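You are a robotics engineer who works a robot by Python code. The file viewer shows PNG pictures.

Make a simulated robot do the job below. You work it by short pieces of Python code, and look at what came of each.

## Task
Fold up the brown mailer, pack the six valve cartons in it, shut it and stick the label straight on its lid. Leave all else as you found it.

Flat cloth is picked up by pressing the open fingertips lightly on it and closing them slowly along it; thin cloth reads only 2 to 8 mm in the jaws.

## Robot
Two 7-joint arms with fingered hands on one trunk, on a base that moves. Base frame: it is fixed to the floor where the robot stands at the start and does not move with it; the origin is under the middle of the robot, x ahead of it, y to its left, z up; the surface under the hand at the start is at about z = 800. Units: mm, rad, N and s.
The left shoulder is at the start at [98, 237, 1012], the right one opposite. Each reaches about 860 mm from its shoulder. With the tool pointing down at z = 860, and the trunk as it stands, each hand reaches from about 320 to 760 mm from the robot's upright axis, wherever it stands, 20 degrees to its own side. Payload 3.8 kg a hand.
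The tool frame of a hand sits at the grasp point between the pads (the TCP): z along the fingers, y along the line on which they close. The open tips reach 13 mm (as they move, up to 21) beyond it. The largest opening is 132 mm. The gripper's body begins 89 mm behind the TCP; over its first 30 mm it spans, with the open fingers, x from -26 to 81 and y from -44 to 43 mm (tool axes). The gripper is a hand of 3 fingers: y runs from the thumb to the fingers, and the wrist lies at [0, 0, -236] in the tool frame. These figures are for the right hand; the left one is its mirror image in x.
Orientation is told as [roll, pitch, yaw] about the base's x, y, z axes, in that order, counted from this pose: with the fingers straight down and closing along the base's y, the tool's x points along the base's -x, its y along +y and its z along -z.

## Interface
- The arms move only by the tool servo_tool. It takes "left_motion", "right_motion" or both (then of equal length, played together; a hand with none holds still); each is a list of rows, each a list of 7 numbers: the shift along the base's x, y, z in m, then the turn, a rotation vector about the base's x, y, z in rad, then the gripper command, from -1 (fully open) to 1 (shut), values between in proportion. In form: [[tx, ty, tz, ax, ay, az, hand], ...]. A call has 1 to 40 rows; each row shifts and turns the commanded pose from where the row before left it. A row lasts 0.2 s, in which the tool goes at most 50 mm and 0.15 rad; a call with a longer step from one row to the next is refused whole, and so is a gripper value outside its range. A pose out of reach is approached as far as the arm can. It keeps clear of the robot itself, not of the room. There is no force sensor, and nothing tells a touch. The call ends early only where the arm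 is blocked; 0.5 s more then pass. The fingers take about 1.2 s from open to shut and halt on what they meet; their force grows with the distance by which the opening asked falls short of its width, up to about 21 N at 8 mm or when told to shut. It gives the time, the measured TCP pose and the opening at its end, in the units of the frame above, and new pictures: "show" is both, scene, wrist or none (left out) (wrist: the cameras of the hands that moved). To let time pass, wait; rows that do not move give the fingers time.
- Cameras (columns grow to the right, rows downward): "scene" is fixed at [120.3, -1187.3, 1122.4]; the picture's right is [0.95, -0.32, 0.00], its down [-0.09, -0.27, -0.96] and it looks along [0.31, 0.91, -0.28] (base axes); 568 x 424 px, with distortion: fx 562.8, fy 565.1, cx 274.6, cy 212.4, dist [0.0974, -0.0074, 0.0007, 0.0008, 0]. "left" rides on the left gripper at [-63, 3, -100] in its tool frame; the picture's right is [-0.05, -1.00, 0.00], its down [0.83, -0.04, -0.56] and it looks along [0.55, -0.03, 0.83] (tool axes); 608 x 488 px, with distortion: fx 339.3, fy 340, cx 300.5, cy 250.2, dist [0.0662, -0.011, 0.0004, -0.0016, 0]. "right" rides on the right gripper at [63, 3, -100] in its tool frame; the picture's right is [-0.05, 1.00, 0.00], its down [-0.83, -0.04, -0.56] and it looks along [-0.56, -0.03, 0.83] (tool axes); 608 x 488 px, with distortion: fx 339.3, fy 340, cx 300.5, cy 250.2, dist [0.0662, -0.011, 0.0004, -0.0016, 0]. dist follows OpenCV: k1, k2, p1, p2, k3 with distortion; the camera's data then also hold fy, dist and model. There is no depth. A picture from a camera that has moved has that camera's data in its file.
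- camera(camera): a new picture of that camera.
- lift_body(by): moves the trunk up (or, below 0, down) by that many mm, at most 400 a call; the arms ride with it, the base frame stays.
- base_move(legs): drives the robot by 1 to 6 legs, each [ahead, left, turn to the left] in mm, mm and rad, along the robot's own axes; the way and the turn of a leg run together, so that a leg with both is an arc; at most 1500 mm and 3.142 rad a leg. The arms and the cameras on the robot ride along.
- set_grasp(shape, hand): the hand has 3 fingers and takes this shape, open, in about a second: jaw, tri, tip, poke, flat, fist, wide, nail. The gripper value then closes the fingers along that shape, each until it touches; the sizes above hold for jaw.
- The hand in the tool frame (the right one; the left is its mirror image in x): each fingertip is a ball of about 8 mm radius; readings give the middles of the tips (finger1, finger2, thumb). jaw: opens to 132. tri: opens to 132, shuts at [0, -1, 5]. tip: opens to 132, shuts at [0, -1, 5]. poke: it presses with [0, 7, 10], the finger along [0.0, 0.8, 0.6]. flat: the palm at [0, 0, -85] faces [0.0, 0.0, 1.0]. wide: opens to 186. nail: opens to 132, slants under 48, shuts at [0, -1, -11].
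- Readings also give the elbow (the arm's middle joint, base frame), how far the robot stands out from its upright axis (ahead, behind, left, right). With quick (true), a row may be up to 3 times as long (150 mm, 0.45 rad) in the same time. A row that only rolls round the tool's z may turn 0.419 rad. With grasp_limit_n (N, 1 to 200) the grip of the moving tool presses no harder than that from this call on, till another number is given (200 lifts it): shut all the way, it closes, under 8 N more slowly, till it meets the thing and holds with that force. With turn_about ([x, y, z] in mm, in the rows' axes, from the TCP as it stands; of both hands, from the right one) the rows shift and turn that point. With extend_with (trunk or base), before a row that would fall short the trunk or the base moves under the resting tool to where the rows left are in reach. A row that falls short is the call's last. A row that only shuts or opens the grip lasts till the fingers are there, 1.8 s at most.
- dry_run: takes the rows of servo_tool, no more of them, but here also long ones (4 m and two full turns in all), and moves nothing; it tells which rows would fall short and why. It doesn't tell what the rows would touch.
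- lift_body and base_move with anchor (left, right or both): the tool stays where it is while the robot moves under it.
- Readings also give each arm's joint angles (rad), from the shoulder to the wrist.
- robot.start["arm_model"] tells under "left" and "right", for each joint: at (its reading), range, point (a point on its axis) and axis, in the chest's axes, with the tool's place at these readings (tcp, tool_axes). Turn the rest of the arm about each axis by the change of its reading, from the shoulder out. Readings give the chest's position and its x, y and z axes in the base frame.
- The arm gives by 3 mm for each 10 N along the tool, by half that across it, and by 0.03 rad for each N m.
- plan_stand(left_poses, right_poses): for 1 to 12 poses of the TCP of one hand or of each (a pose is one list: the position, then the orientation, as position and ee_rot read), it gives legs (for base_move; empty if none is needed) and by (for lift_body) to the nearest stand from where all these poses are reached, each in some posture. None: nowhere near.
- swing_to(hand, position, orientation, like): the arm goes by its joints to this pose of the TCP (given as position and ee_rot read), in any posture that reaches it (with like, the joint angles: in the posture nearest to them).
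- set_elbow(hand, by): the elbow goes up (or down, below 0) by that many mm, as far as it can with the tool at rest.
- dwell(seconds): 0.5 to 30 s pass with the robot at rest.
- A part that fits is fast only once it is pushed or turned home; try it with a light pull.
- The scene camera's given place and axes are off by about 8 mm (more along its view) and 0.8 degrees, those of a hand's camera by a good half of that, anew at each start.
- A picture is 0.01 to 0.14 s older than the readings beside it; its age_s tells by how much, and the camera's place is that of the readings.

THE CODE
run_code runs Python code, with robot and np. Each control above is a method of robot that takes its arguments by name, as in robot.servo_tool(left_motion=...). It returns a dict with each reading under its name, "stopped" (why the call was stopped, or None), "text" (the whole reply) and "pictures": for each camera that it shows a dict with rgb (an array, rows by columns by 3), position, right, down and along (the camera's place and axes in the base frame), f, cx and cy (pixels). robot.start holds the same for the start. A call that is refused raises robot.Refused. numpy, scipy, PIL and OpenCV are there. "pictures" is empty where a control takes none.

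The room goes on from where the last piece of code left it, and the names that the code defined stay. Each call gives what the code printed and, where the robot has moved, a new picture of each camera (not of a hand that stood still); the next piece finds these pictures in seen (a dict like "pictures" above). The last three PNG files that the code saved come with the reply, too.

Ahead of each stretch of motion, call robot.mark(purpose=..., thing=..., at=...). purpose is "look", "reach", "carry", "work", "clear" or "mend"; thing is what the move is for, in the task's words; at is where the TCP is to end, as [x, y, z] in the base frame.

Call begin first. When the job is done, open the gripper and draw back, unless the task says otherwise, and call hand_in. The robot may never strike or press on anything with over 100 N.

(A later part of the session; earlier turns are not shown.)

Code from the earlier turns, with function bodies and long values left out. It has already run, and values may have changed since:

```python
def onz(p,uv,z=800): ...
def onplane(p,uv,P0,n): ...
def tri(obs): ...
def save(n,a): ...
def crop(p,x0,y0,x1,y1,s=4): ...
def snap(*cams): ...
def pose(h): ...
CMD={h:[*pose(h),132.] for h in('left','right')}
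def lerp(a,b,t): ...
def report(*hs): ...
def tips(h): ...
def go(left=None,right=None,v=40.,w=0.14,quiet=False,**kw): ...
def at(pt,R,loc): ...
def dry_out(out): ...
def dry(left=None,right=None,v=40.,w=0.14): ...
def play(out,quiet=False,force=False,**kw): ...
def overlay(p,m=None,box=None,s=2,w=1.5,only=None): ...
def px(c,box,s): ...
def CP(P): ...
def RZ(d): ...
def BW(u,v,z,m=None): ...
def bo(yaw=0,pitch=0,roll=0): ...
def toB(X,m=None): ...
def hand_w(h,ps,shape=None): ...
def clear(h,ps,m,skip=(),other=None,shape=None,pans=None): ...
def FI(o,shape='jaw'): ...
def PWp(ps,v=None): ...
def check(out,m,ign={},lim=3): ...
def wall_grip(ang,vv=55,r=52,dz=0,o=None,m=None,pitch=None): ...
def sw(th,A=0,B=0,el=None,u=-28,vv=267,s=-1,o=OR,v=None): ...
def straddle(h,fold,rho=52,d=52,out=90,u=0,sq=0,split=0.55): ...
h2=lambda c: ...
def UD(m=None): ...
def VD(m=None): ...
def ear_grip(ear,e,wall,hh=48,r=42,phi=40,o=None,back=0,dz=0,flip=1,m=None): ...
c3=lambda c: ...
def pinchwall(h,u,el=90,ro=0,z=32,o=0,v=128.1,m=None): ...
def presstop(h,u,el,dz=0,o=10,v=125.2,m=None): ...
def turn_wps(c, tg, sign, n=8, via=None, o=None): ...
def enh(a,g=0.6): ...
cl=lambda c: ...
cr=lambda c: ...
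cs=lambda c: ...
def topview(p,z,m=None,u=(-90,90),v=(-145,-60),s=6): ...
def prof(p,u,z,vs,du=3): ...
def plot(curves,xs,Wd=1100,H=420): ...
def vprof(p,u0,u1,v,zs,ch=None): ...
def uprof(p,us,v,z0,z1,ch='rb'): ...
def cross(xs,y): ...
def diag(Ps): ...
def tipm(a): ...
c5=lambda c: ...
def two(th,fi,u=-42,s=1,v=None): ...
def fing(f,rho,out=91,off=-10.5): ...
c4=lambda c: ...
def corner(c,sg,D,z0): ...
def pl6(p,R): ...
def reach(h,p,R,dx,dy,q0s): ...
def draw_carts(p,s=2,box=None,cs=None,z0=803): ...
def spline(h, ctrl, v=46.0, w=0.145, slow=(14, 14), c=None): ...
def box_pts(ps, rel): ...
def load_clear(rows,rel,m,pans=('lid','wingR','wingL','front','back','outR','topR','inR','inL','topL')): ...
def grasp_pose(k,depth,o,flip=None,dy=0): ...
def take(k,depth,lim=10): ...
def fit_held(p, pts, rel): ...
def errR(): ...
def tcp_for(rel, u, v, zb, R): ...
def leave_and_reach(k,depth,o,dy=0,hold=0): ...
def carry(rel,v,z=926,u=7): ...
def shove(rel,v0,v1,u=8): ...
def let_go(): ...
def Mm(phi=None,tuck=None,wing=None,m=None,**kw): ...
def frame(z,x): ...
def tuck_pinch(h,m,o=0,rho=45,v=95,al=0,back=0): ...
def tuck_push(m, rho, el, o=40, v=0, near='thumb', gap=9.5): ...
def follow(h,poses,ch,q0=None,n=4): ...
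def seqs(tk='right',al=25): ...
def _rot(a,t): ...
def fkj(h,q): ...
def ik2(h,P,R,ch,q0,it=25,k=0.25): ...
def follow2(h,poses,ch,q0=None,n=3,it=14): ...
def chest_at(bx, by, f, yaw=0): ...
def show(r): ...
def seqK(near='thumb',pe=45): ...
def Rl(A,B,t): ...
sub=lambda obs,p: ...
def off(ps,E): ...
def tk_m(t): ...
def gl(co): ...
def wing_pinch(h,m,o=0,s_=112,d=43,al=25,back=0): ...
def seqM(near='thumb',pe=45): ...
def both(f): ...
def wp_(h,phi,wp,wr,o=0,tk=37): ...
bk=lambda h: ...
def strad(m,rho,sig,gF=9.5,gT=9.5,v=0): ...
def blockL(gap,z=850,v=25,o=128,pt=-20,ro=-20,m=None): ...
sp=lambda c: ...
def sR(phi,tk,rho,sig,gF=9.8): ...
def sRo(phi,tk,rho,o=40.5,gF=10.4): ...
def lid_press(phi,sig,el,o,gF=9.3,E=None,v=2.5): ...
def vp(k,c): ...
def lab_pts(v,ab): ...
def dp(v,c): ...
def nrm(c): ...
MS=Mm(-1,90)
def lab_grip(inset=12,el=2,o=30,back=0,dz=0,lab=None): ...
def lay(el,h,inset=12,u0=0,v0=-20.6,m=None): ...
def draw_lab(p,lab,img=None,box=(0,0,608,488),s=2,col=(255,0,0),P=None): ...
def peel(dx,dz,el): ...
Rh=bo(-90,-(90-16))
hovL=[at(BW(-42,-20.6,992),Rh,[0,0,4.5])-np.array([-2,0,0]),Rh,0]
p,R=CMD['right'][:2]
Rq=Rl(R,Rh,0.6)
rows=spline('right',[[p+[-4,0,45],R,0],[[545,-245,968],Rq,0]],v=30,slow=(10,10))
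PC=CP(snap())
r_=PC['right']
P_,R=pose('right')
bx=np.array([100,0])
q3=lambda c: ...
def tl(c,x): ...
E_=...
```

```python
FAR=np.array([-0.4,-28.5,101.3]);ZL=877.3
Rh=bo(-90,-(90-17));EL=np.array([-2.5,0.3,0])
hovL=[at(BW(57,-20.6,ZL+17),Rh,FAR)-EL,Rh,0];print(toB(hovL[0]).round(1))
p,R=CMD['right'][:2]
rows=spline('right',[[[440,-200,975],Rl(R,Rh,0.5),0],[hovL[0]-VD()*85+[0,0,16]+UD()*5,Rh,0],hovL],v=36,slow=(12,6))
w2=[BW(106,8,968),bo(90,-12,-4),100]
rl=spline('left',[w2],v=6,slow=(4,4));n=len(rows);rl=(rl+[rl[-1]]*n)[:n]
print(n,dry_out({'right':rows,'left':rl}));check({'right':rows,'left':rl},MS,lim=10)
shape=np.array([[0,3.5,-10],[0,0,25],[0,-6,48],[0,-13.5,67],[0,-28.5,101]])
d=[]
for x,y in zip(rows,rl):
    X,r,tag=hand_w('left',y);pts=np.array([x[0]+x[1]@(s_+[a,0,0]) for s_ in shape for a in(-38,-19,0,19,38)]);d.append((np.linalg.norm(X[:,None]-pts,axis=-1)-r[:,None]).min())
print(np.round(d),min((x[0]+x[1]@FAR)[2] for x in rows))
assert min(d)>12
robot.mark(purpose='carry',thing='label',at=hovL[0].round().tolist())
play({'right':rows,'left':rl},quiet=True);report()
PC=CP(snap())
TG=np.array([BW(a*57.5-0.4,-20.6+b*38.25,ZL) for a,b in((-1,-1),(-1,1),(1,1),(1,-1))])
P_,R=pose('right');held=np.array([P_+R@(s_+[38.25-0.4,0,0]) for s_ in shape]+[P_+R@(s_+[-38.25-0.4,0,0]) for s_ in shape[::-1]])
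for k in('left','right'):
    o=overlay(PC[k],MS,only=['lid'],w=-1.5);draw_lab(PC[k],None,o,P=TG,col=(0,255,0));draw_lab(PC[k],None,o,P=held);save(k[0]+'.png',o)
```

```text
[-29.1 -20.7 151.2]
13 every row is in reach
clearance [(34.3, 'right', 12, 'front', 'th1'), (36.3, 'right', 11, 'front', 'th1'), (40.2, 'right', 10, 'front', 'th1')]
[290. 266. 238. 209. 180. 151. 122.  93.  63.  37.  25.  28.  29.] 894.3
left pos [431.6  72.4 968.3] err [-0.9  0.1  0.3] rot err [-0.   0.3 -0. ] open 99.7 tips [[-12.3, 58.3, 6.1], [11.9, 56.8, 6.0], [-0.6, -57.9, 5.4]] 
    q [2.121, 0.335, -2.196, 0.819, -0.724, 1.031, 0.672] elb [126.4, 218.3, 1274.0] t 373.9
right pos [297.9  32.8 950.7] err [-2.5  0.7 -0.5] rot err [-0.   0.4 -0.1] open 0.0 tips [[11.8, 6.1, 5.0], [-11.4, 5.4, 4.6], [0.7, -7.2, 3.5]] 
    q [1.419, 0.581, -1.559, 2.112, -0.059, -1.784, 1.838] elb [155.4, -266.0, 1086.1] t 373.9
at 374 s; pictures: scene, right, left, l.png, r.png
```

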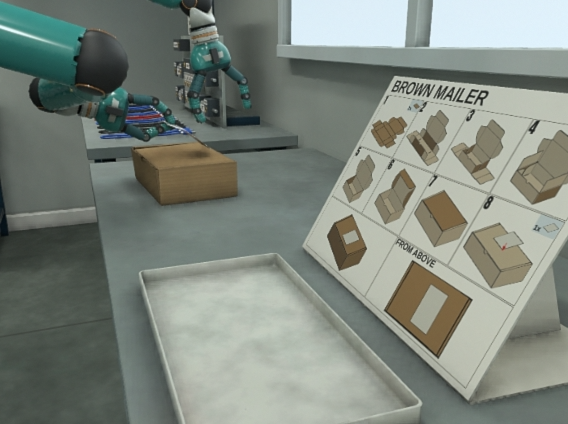

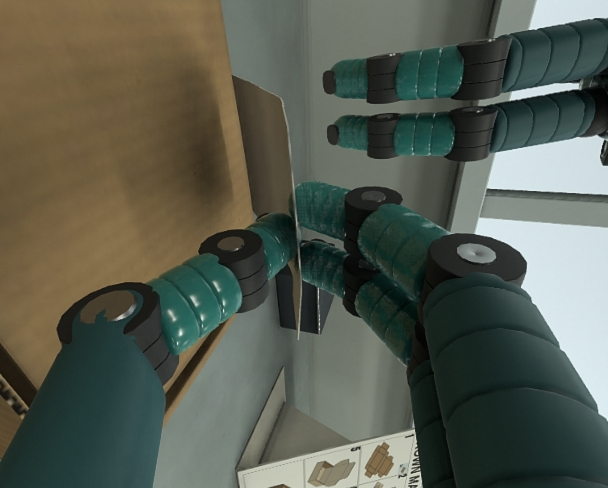

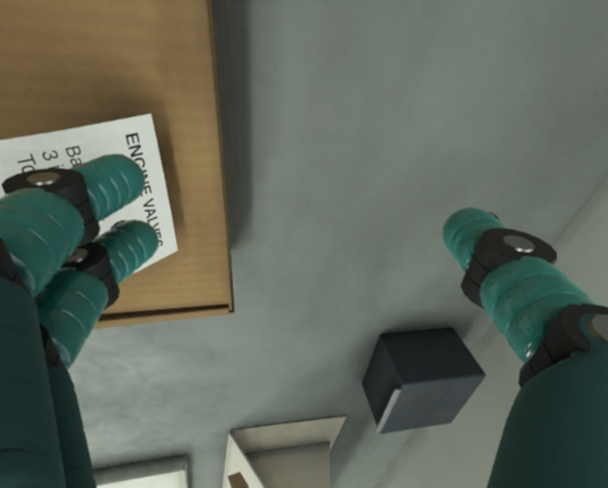

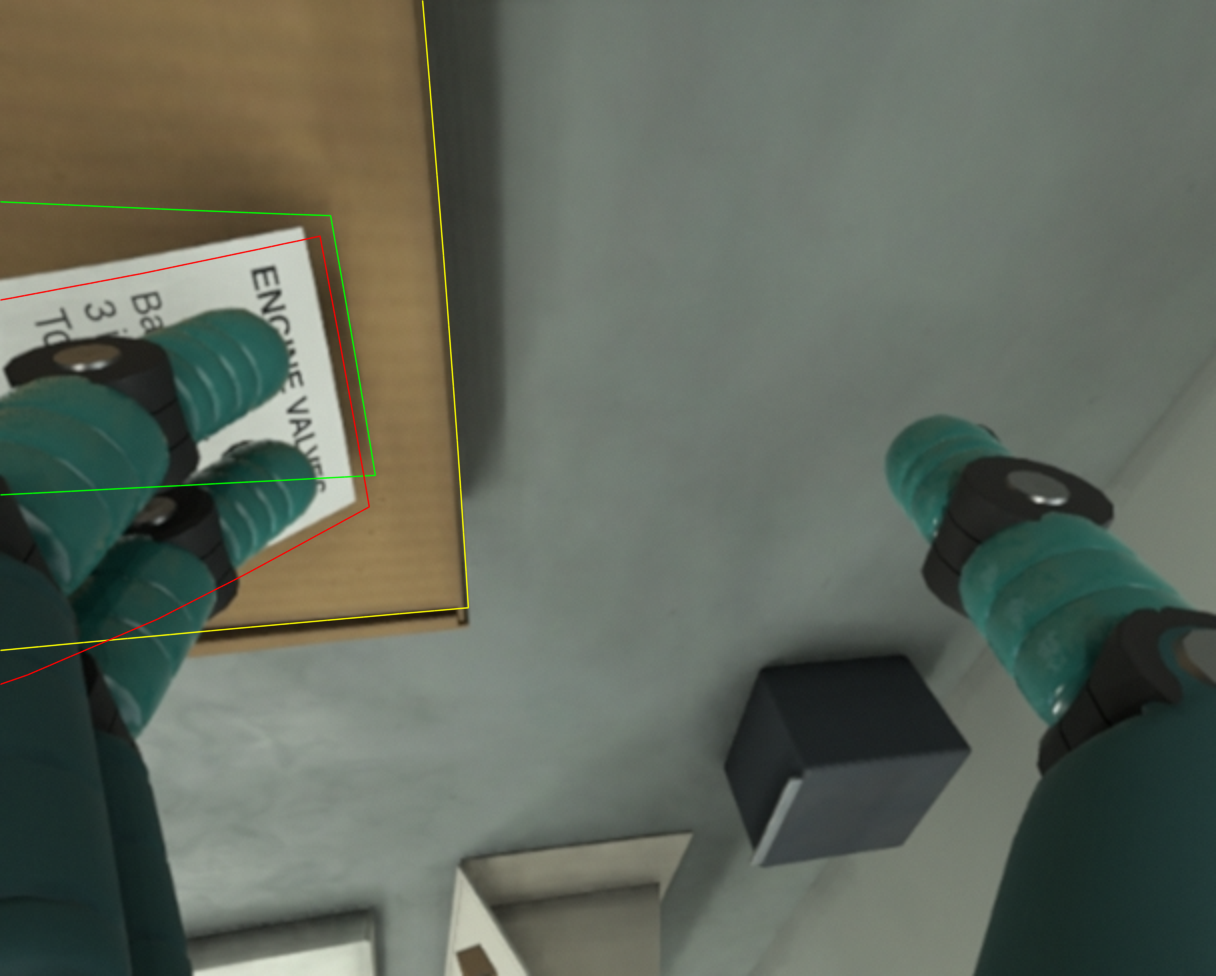

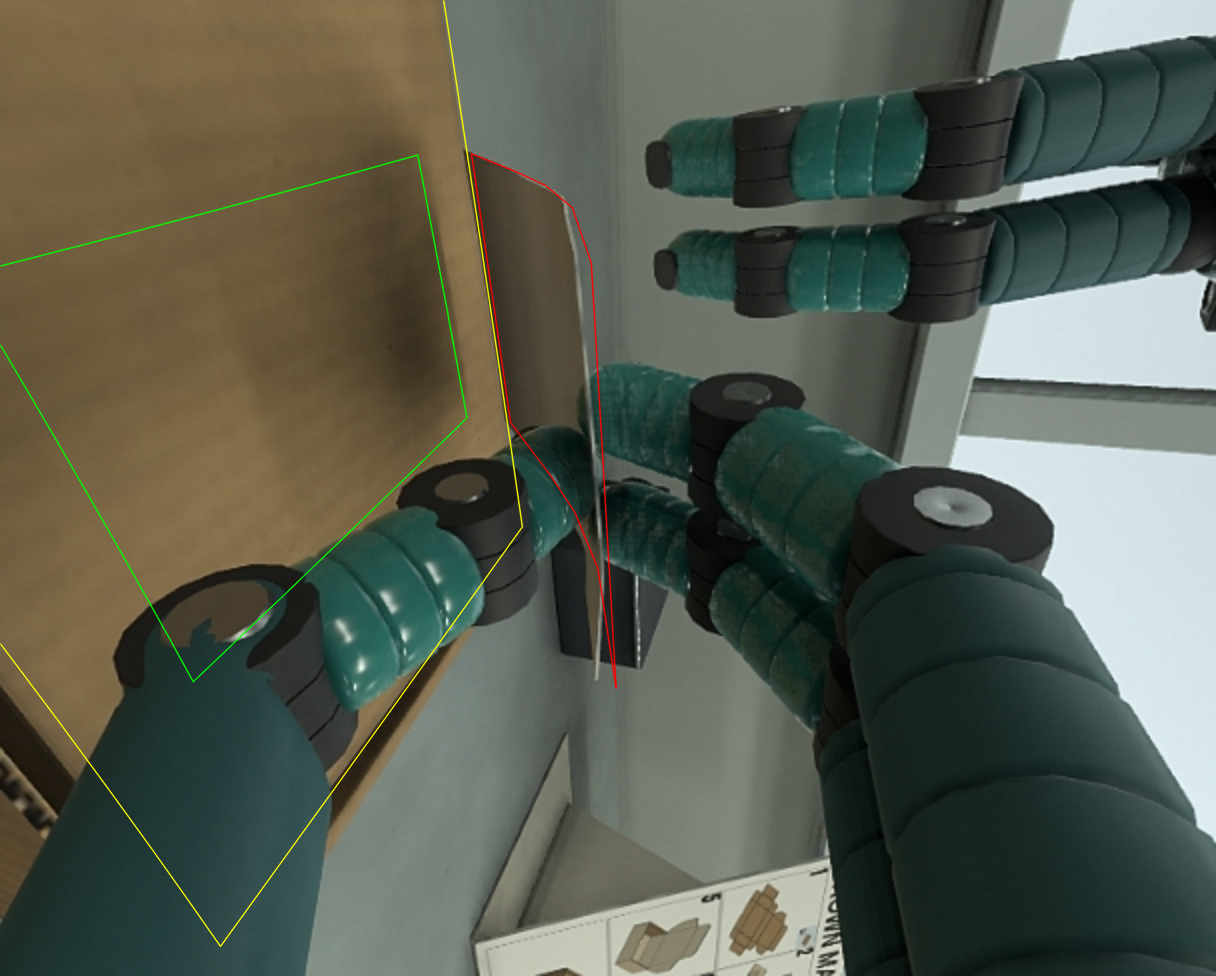

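```python
from scipy.ndimage import map_coordinates
def edge_px(p,a,b_,n=24,w=6,sign=0,chan=None):
    # sub-pixel points of the strongest edge near the segment a-b
    a,b_=np.array(a,float),np.array(b_,float);d=(b_-a)/np.linalg.norm(b_-a);nn=np.array([-d[1],d[0]]);im=p['rgb'].astype(float);im=im.mean(2) if chan is None else im@np.array(chan,float);out=[]
    s=np.arange(-w,w+.01,0.25)
    for t in np.linspace(0,1,n):
        c=a+(b_-a)*t;v=np.mean([map_coordinates(im,[(c[1]+k*d[1]+s*nn[1]),(c[0]+k*d[0]+s*nn[0])],order=1) for k in(-1,0,1)],0)
        g=np.convolve(np.gradient(v),np.ones(5)/5,'same');g=np.abs(g) if not sign else sign*g;i=g.argmax();lo,hi=max(i-6,0),min(i+7,len(s));ww=np.clip(g[lo:hi]-0.4*g[i],0,None)
        out.append(c+nn*(s[lo:hi]@ww/ww.sum()))
    return np.array(out)
def line_on(p,pts,z):
    X=np.array([toB(onz(p,c_,z)).reshape(3) for c_ in pts])[:,:2];m=X.mean(0);d=np.linalg.svd(X-m)[2][0];return m,d,np.abs((X-m)@[-d[1],d[0]]).max()
l_,r_=PC['left'],PC['right']
X=tri([(l_,h2((302,227))),(r_,h2((466,151)))]) if 'tri' in globals() else None
print(X)
for z in(892,894,896):
    m,d,e=line_on(l_,edge_px(l_,h2((304,236)),h2((354,492)),w=3),z);print(z,'far edge',m.round(1),np.degrees(np.arctan(-d[0]/d[1])).round(2),round(e,2),'corners',toB(onz(l_,h2((302,227)),z)).round(1),toB(onz(l_,h2((356,500)),z)).round(1))
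m,d,e=line_on(l_,edge_px(l_,h2((424,10)),h2((466,590)),w=4,chan=[1,0,-1]),877.5);print('lid back',m.round(1),np.degrees(np.arctan(-d[0]/d[1])).round(2),round(e,2))
m,d,e=line_on(l_,edge_px(l_,h2((200,656)),h2((455,627)),w=3,chan=[1,0,-1]),878.7);print('right wall outer',m.round(1),np.degrees(np.arctan(d[1]/d[0])).round(2),round(e,2))
```

```text
(array([378.93806607,  79.01135329, 893.50564644]), [array([0.2, 1.1]), array([-0.4, -0.9])])
892 far edge [ 53.1 -15.2] -0.16 0.15 corners [[53.  19.3 92. ]] [[ 52.9 -56.9  92. ]]
894 far edge [ 53.4 -14.2] -0.16 0.15 corners [[53.3 19.9 94. ]] [[ 53.3 -55.4  94. ]]
896 far edge [ 53.8 -13.1] -0.16 0.15 corners [[53.7 20.5 96. ]] [[ 53.7 -53.8  96. ]]
lid back [ 82.2 -11.4] -0.4 0.52
right wall outer [  32.9 -131.3] -0.24 0.27
at 374 s; pictures: none, as the robot has not moved
```

```python
PIN=np.array([0,0,4.5]);Pn=toB(pose('right')[0]+pose('right')[1]@PIN);print('pinch now',Pn.round(1))
uF=Pn[0]+3+81.5
def layp(dist,h,el,o=0): R=bo(-90,-(90-el));return [at(BW(uF-dist,Pn[1]-0.3,ZL+h),R,PIN)-EL,R,o]
path=[(81.5,64,17),(81.5,57,17),(86.5,50,19),(90.5,43,22),(93,36,26),(94.5,30,31),(95,27,34)]
for k in path: x=layp(*k);print(k,clear('right',[x[0]+EL,x[1],0],MS,pans=['front','lid'],other=CMD['left'])[:3])
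wps=[PWp(layp(*k),8) for k in path];assert dry(right=wps)
robot.mark(purpose='carry',thing='label',at=wps[-1][0].round().tolist())
go(right=wps,quiet=True);report('right')
PC=CP(snap())
for k in('left','right'):
    o=overlay(PC[k],MS,only=['lid'],w=-1.5);draw_lab(PC[k],None,o,P=TG,col=(0,255,0));save(k[0]+'.png',o)
save('s.png',enh(crop(PC['scene'],100,90,260,215,7),0.8))
```

```text
pinch now [-27.2 -19.8 149.4]
(81.5, 64, 17) [('front', (26.0, 'th1')), ('lid', (28.2, 'th1')), ('other', (50.5, 'f1tip/f22'))]
(81.5, 57, 17) [('front', (19.1, 'th1')), ('lid', (21.2, 'th1')), ('other', (53.2, 'f1tip/f22'))]
(86.5, 50, 19) [('front', (13.3, 'th1')), ('lid', (17.1, 'th1')), ('other', (60.1, 'f12/f22'))]
(90.5, 43, 22) [('front', (9.8, 'th1')), ('lid', (15.2, 'th1')), ('other', (65.0, 'f12/f22'))]
(93, 36, 26) [('front', (8.3, 'th1')), ('lid', (13.1, 'th1')), ('other', (67.7, 'f12/f22'))]
(94.5, 30, 31) [('front', (7.4, 'th1')), ('lid', (11.8, 'th1')), ('other', (69.1, 'f12/f22'))]
(95, 27, 34) [('front', (7.5, 'th1')), ('lid', (11.3, 'th1')), ('other', (69.4, 'f12/f22'))]
every row is in reach
right pos [288.   32.1 908.4] err [-2.5  0.8  1.6] rot err [ 0.1  0.3 -0.1] open 0.0 tips [[11.4, 6.9, 5.3], [-11.4, 5.4, 4.6], [-0.5, -5.9, 3.1]] 
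    q [1.381, 0.604, -1.442, 2.091, 0.237, -1.679, 1.772] elb [150.0, -278.0, 1083.8] t 376.0
at 376 s; pictures: scene, right, l.png, r.png, s.png
```

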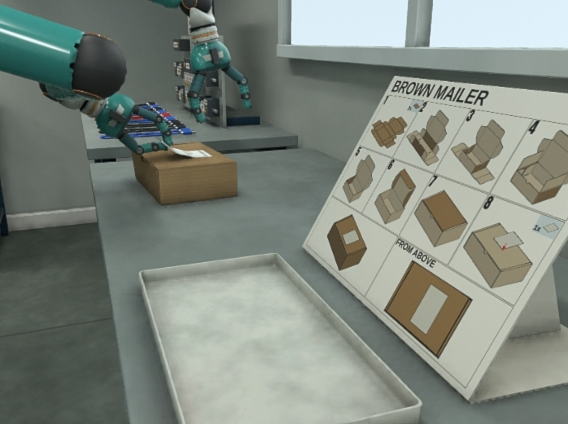

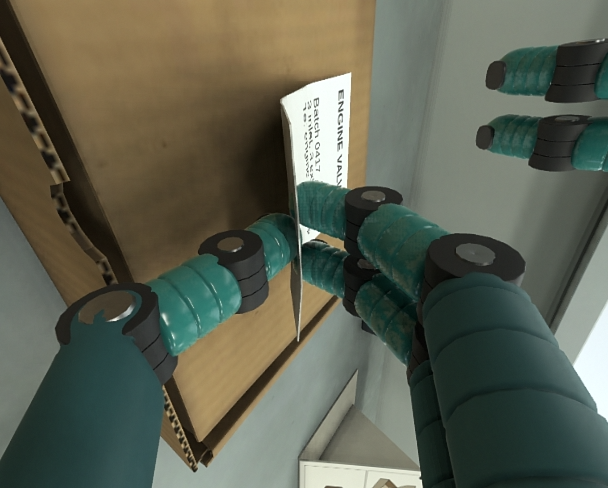

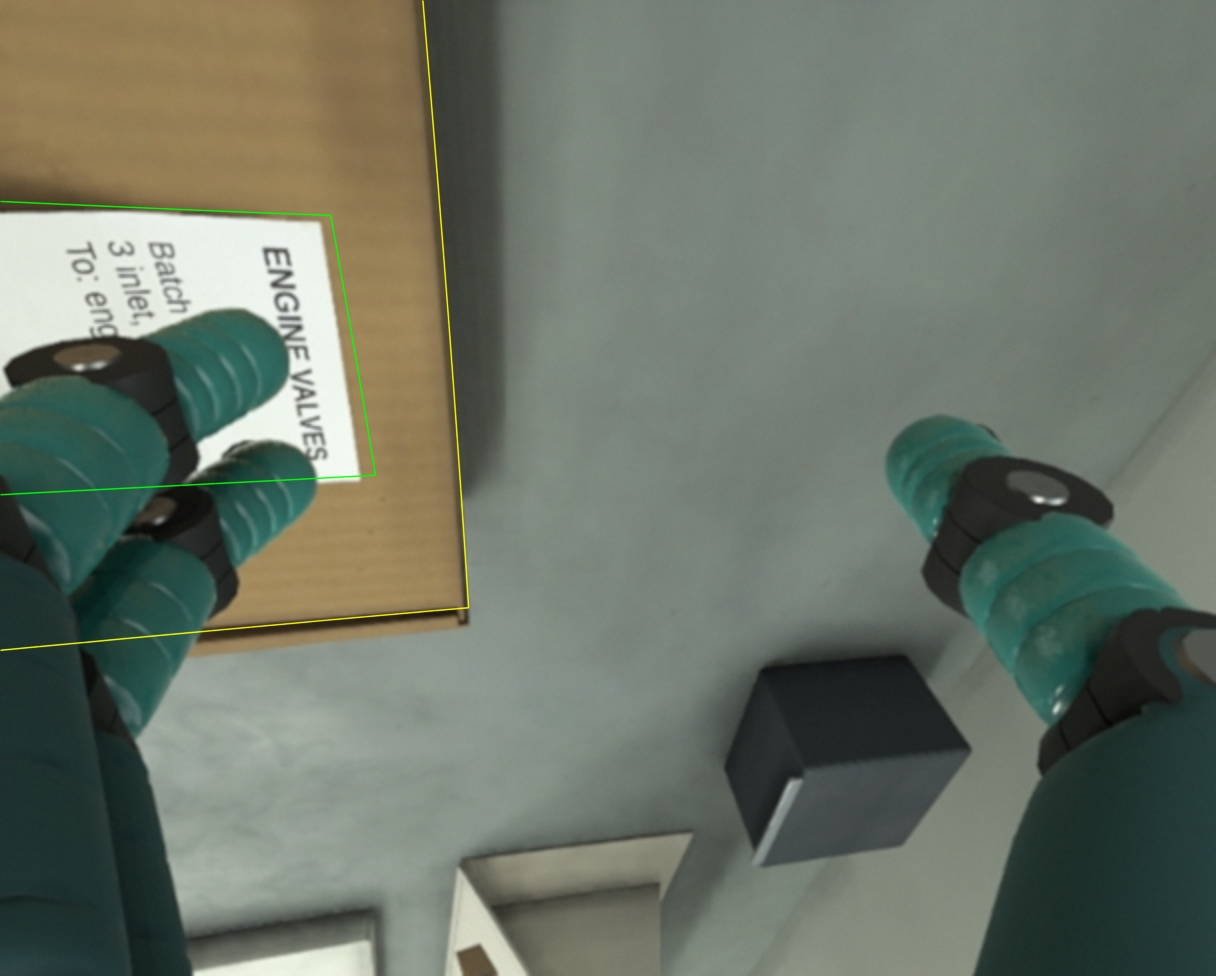

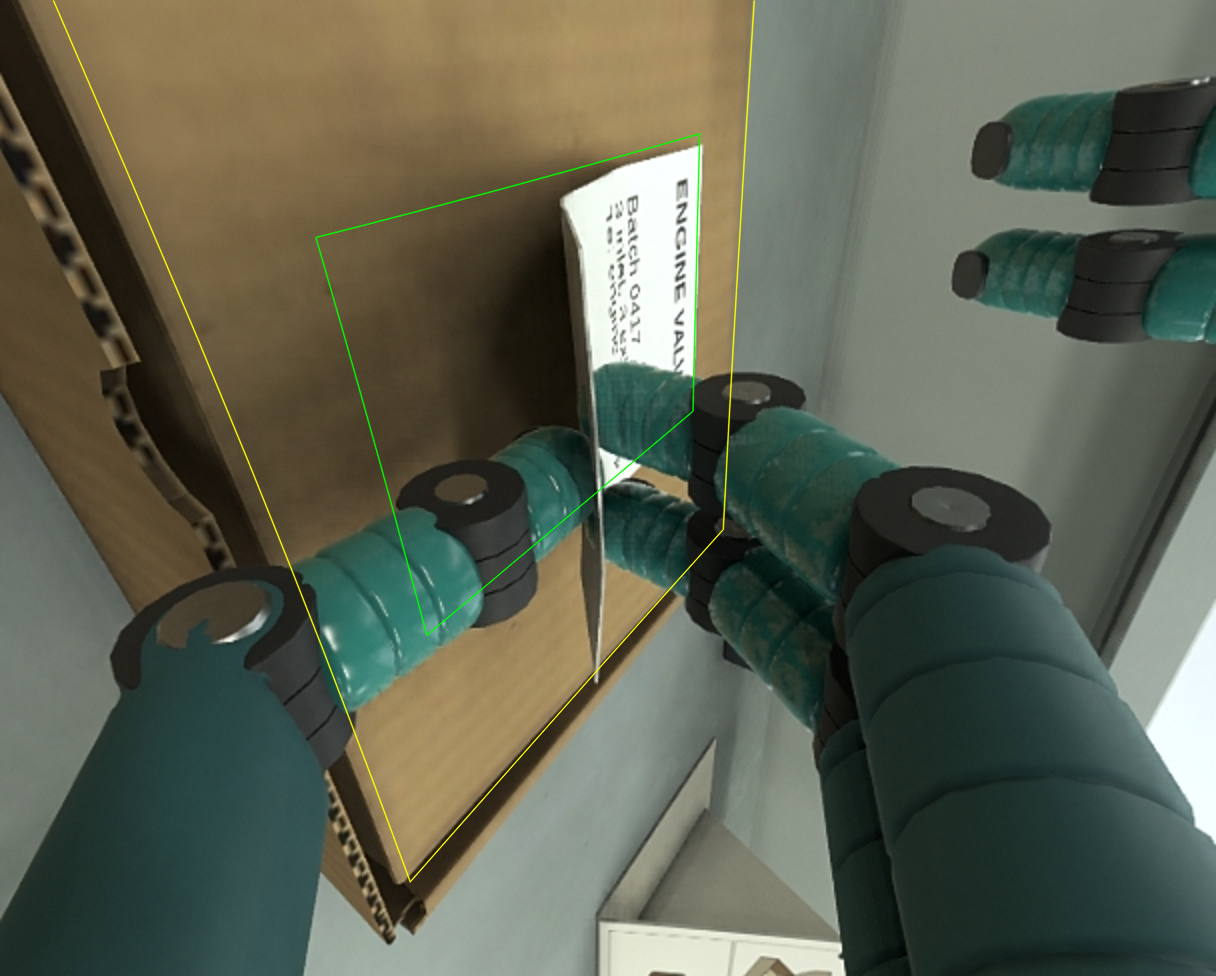

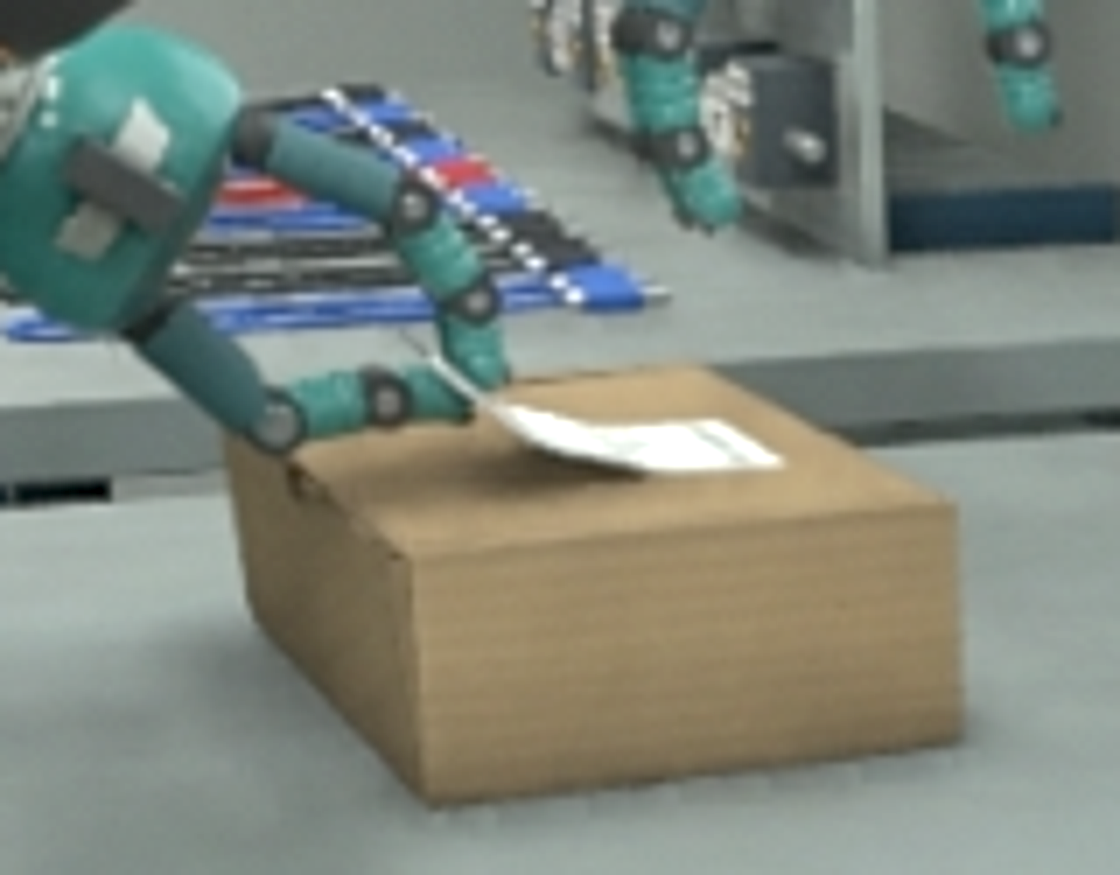

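```python
l_,r_=PC['left'],PC['right']
def hd(d): a=np.degrees(np.arctan2(d[1],d[0]));return round((a+45)%90-45,2)
for z in(877.5,879):
    m,d,e=line_on(l_,edge_px(l_,h2((322,232)),h2((359,474)),w=3),z);print(z,'far edge',m.round(1),hd(d),round(e,2))
    m,d,e=line_on(l_,edge_px(l_,h2((170,213)),h2((312,222)),w=3,n=12),z);print(z,'left edge',m.round(1),hd(d),round(e,2))
    print('corners',toB(onz(l_,h2((320,222)),z)).round(1),toB(onz(l_,h2((360,481)),z)).round(1))
m,d,e=line_on(l_,edge_px(l_,h2((424,10)),h2((466,590)),w=4,chan=[1,0,-1]),877.5);print('lid back',m.round(1),hd(d),round(e,2))
m,d,e=line_on(r_,edge_px(r_,h2((702,155)),h2((698,365)),w=3),879);print('R far edge',m.round(1),hd(d),round(e,2))
m,d,e=line_on(r_,edge_px(r_,h2((756,10)),h2((738,360)),w=4,chan=[1,0,-1]),878.7);print('R lid back',m.round(1),hd(d),round(e,2))
print(tri([(l_,h2((320,222))),(r_,h2((703,145)))]))
save('l.png',crop(l_,0,80,250,340,5))
```

```text
877.5 far edge [ 53.6 -19.3] -1.43 0.06
877.5 left edge [37.8 16.4] -1.05 0.09
corners [[54.5 16.  77.5]] [[ 52.5 -60.7  77.5]]
879 far edge [ 53.8 -18.6] -1.43 0.06
879 left edge [38.2 16.8] -1.05 0.09
corners [[54.8 16.5 79. ]] [[ 52.7 -59.7  79. ]]
lid back [ 82.2 -11.5] -0.41 0.6
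R far edge [ 54.8 -12.9] -1.64 0.32
R lid back [81.2 -0.3] 0.58 0.18
(array([380.80299321,  75.82768668, 879.41153307]), [array([0.2, 1.4]), array([-0.3, -1.3])])
at 376 s; pictures: l.png
```

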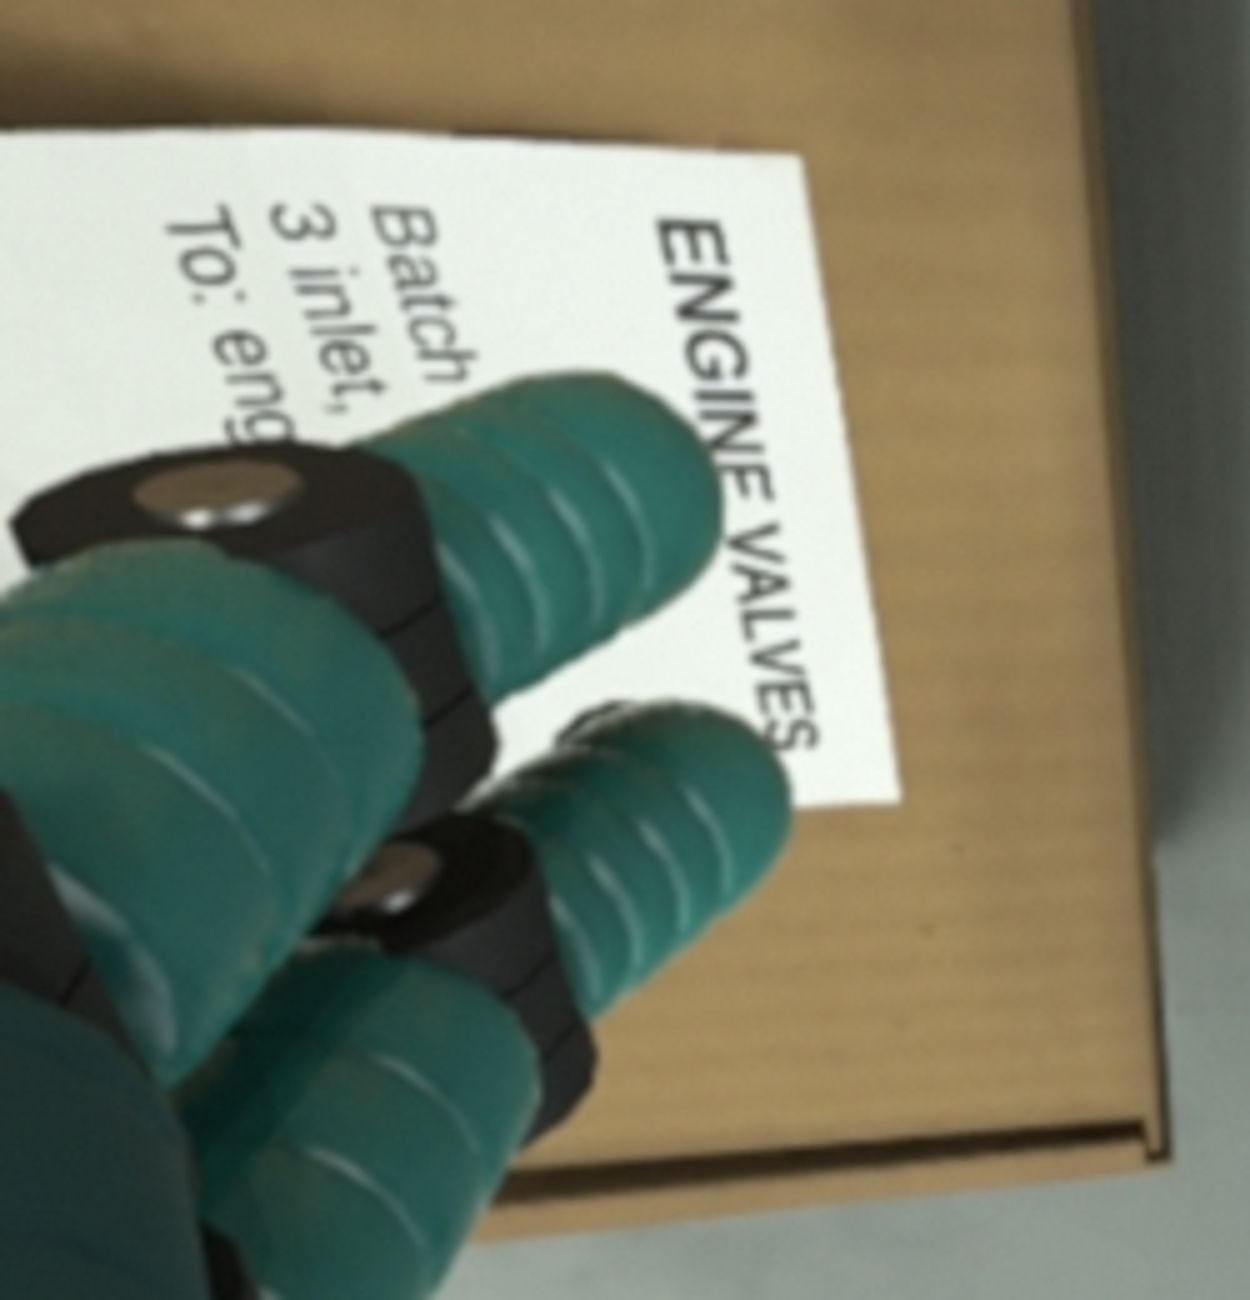

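```python
def zl(u): return 879.0-(82-u)*0.017
EP=np.array([-0.9,0.1,0.3])
def pressL(u,dz,v=-21.5,o=90,pt=-10): R=bo(90,pt);return [at(BW(u,v,zl(u)+9.3+dz),R,FI(o))-EP,R,o]
p,R=CMD['right'][:2];X=p+R@PIN;R2=RZ(1.0)@R;tw=[at(X+UD()*1.5,R2,PIN),R2,0]
rl=spline('left',[pressL(47,30),pressL(47,7)],v=22,slow=(10,6));n=len(rl)
rr=[lerp(CMD['right'],tw,min(1,(i+1)/2)) for i in range(n)]
print(n,dry_out({'left':rl+[pressL(47,-4)],'right':rr+[tw]}),clear('left',rl[-1],MS,other=tw)[:3])
robot.mark(purpose='reach',thing='label',at=rl[-1][0].round().tolist())
play({'left':rl,'right':rr},quiet=True);report();print(toB(tips('left')).round(1))
PC=CP(snap())
for k in('left','right'):
    o=overlay(PC[k],MS,only=['lid'],w=-1.5);draw_lab(PC[k],None,o,P=TG+[0,0,1.5],col=(0,255,0));save(k[0]+'.png',o)
```

```text
4 every row is in reach [('lid', (8.2, 'f1tip')), ('back', (29.0, 'f2tip')), ('other', (44.7, 'f21/f22'))]
left pos [427.   41.8 906.6] err [-1.6 -0.4 -2. ] rot err [-0.1 -0.1 -0. ] open 86.3 tips [[-12.2, 50.7, 4.6], [12.2, 50.8, 4.9], [0.0, -52.9, 4.5]] 
    q [1.981, 0.129, -2.208, 0.543, -0.747, 1.121, 0.66] elb [126.5, 170.3, 1207.2] t 377.2
right pos [291.5  31.5 907.5] err [-0.5  0.1  0.7] rot err [ 0.1  0.3 -0.3] open 0.0 tips [[11.4, 6.9, 5.3], [-11.4, 5.4, 4.6], [-0.5, -5.9, 3.1]] 
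    q [1.396, 0.614, -1.456, 2.089, 0.244, -1.653, 1.775] elb [152.2, -280.4, 1087.6] t 377.2
[[ 48.8  -9.7  93.2]
 [ 48.8 -34.1  92.9]
 [150.8 -21.9 111.4]]
at 377 s; pictures: scene, right, left, l.png, r.png
```

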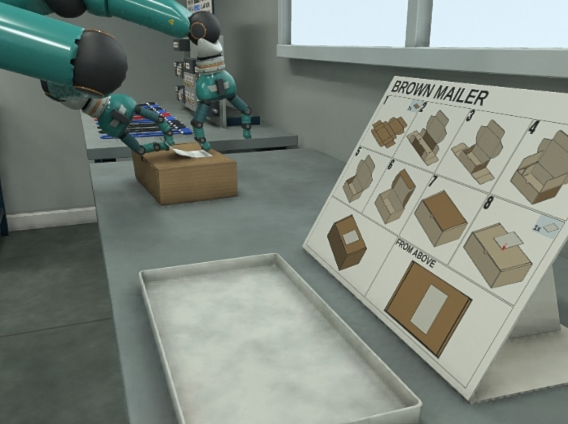

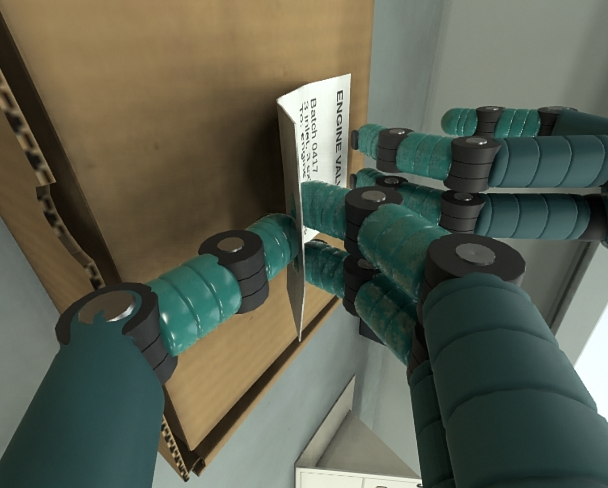

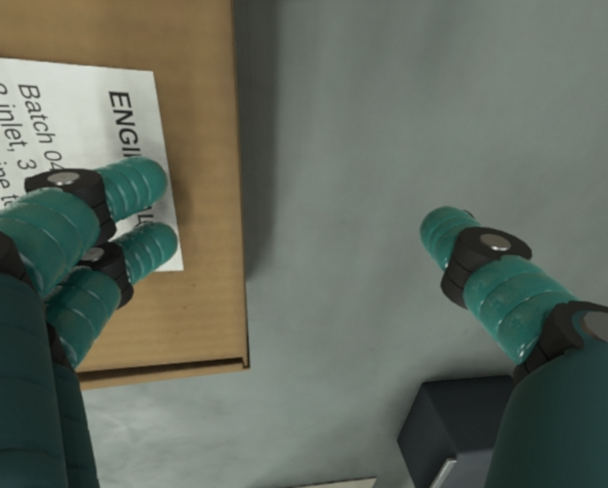

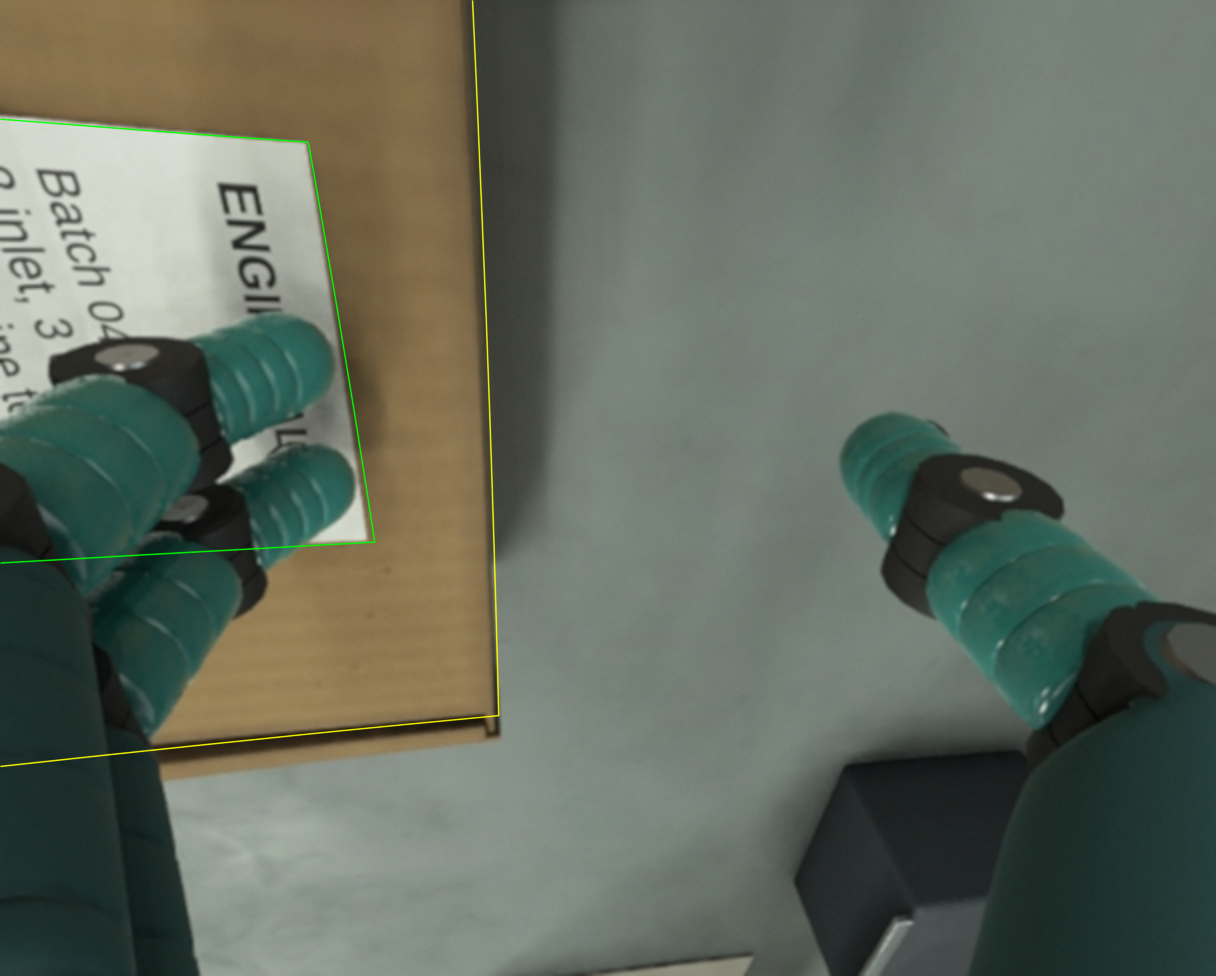

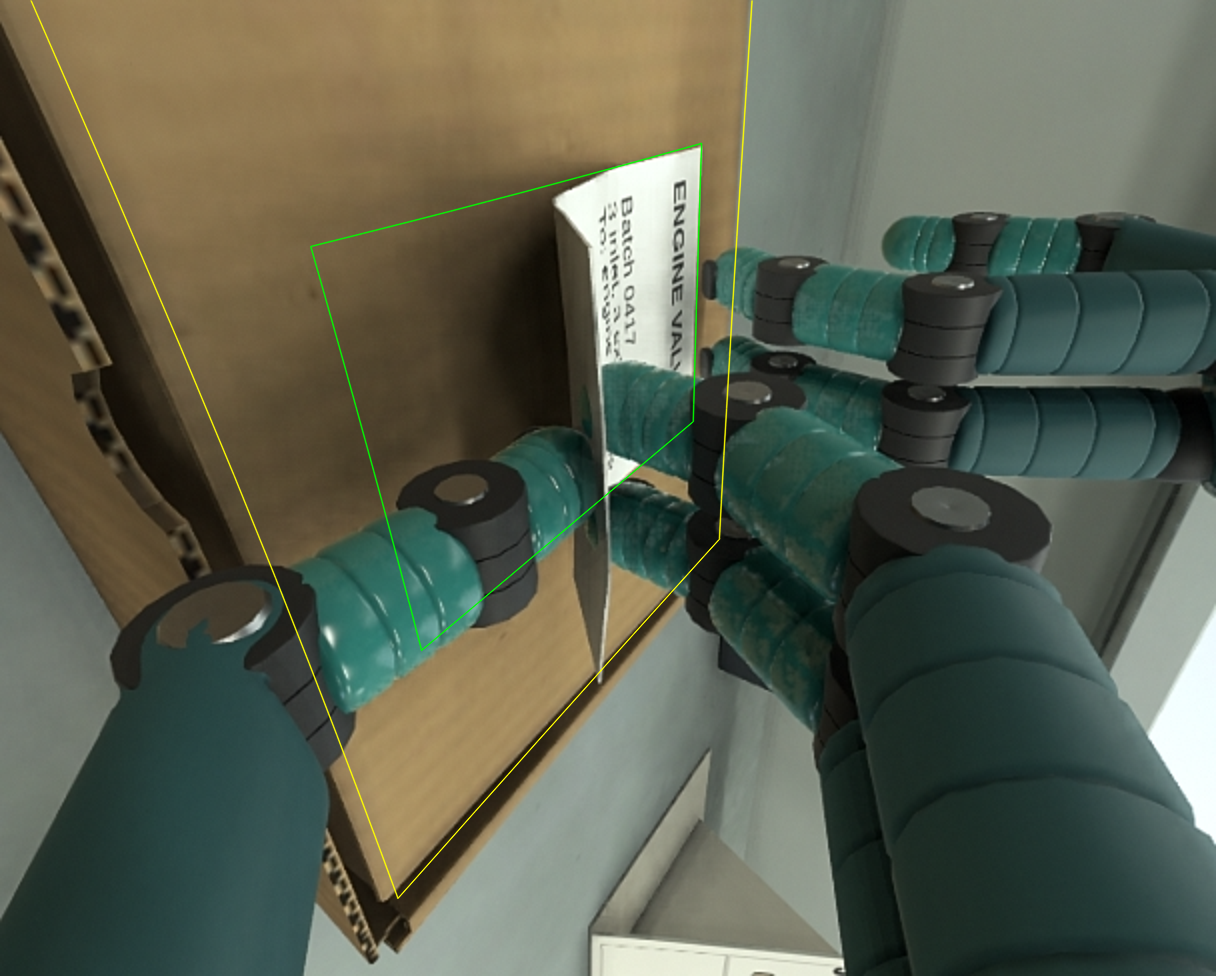

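```python
l_,r_=PC['left'],PC['right'];z=878.8
m,d,e=line_on(l_,np.vstack([edge_px(l_,h2((308,150)),h2((332,300)),w=3,n=14),edge_px(l_,h2((365,525)),h2((367,534)),w=2,n=4)]),z);print('far edge',m.round(1),hd(d),round(e,2))
m,d,e=line_on(l_,edge_px(l_,h2((90,123)),h2((296,141)),w=3,n=12),z);print('left edge',m.round(1),hd(d),round(e,2))
print('corners',toB(onz(l_,h2((307,142)),z)).round(1),toB(onz(l_,h2((368,541)),z)).round(1))
m,d,e=line_on(l_,edge_px(l_,h2((470,10)),h2((498,700)),w=4,chan=[1,0,-1]),877.5);print('lid back',m.round(1),hd(d),round(e,2))
m,d,e=line_on(l_,edge_px(l_,h2((175,779)),h2((485,740)),w=3,chan=[1,0,-1]),878.7);print('right wall outer',m.round(1),hd(d),round(e,2))
```

```text
far edge [56.3 -8. ] -0.79 0.03
left edge [41.8 17.7] -0.84 0.06
corners [[57.  17.6 78.8]] [[ 55.8 -58.6  78.8]]
lid back [ 81.5 -25. ] -0.05 0.19
right wall outer [  38.7 -130.9] -0.1 0.26
at 377 s; pictures: none, as the robot has not moved
```

```python
p,R=CMD['right'][:2];X=p+R@PIN;R2=RZ(0.8)@R;tw=[at(X-VD()*0.5,R2,PIN),R2,0]
pL,RL,oL=CMD['left']
rl=[[pL+[0,0,-dz]-UD()*du,RL,oL] for dz,du in((0.7,0.5),(2,1),(5,1.5),(8,1.5),(10.5,1.5))]
robot.mark(purpose='work',thing='label',at=rl[-1][0].round().tolist())
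play({'left':rl,'right':[tw]*5},quiet=True);report();print(toB(tips('left')).round(1))
PC=CP(snap())
for k in('left','right'):
    o=overlay(PC[k],MS,only=['lid'],w=-1.5);draw_lab(PC[k],None,o,P=TG+[0,0,1.5],col=(0,255,0));save(k[0]+'.png',o)
```

```text
left pos [425.9  42.6 901. ] err [-1.2  0.6  2.9] rot err [-0.2  0.2  0.3] open 89.8 tips [[-12.0, 52.5, 5.4], [12.1, 53.3, 5.1], [0.0, -54.5, 4.6]] 
    q [1.967, 0.127, -2.208, 0.539, -0.749, 1.115, 0.66] elb [129.0, 172.6, 1205.1] t 378.6
right pos [291.4  31.3 906.6] err [-0.7  0.4 -0.2] rot err [ 0.1  0.2 -0.2] open 0.0 tips [[11.4, 6.9, 5.3], [-11.4, 5.4, 4.6], [-0.5, -5.9, 3.1]] 
    q [1.395, 0.625, -1.459, 2.094, 0.241, -1.634, 1.768] elb [148.5, -281.5, 1089.2] t 378.6
[[ 46.   -9.3  86.8]
 [ 45.3 -33.4  87. ]
 [151.4 -20.7 105.7]]
at 379 s; pictures: scene, left, l.png, r.png
```

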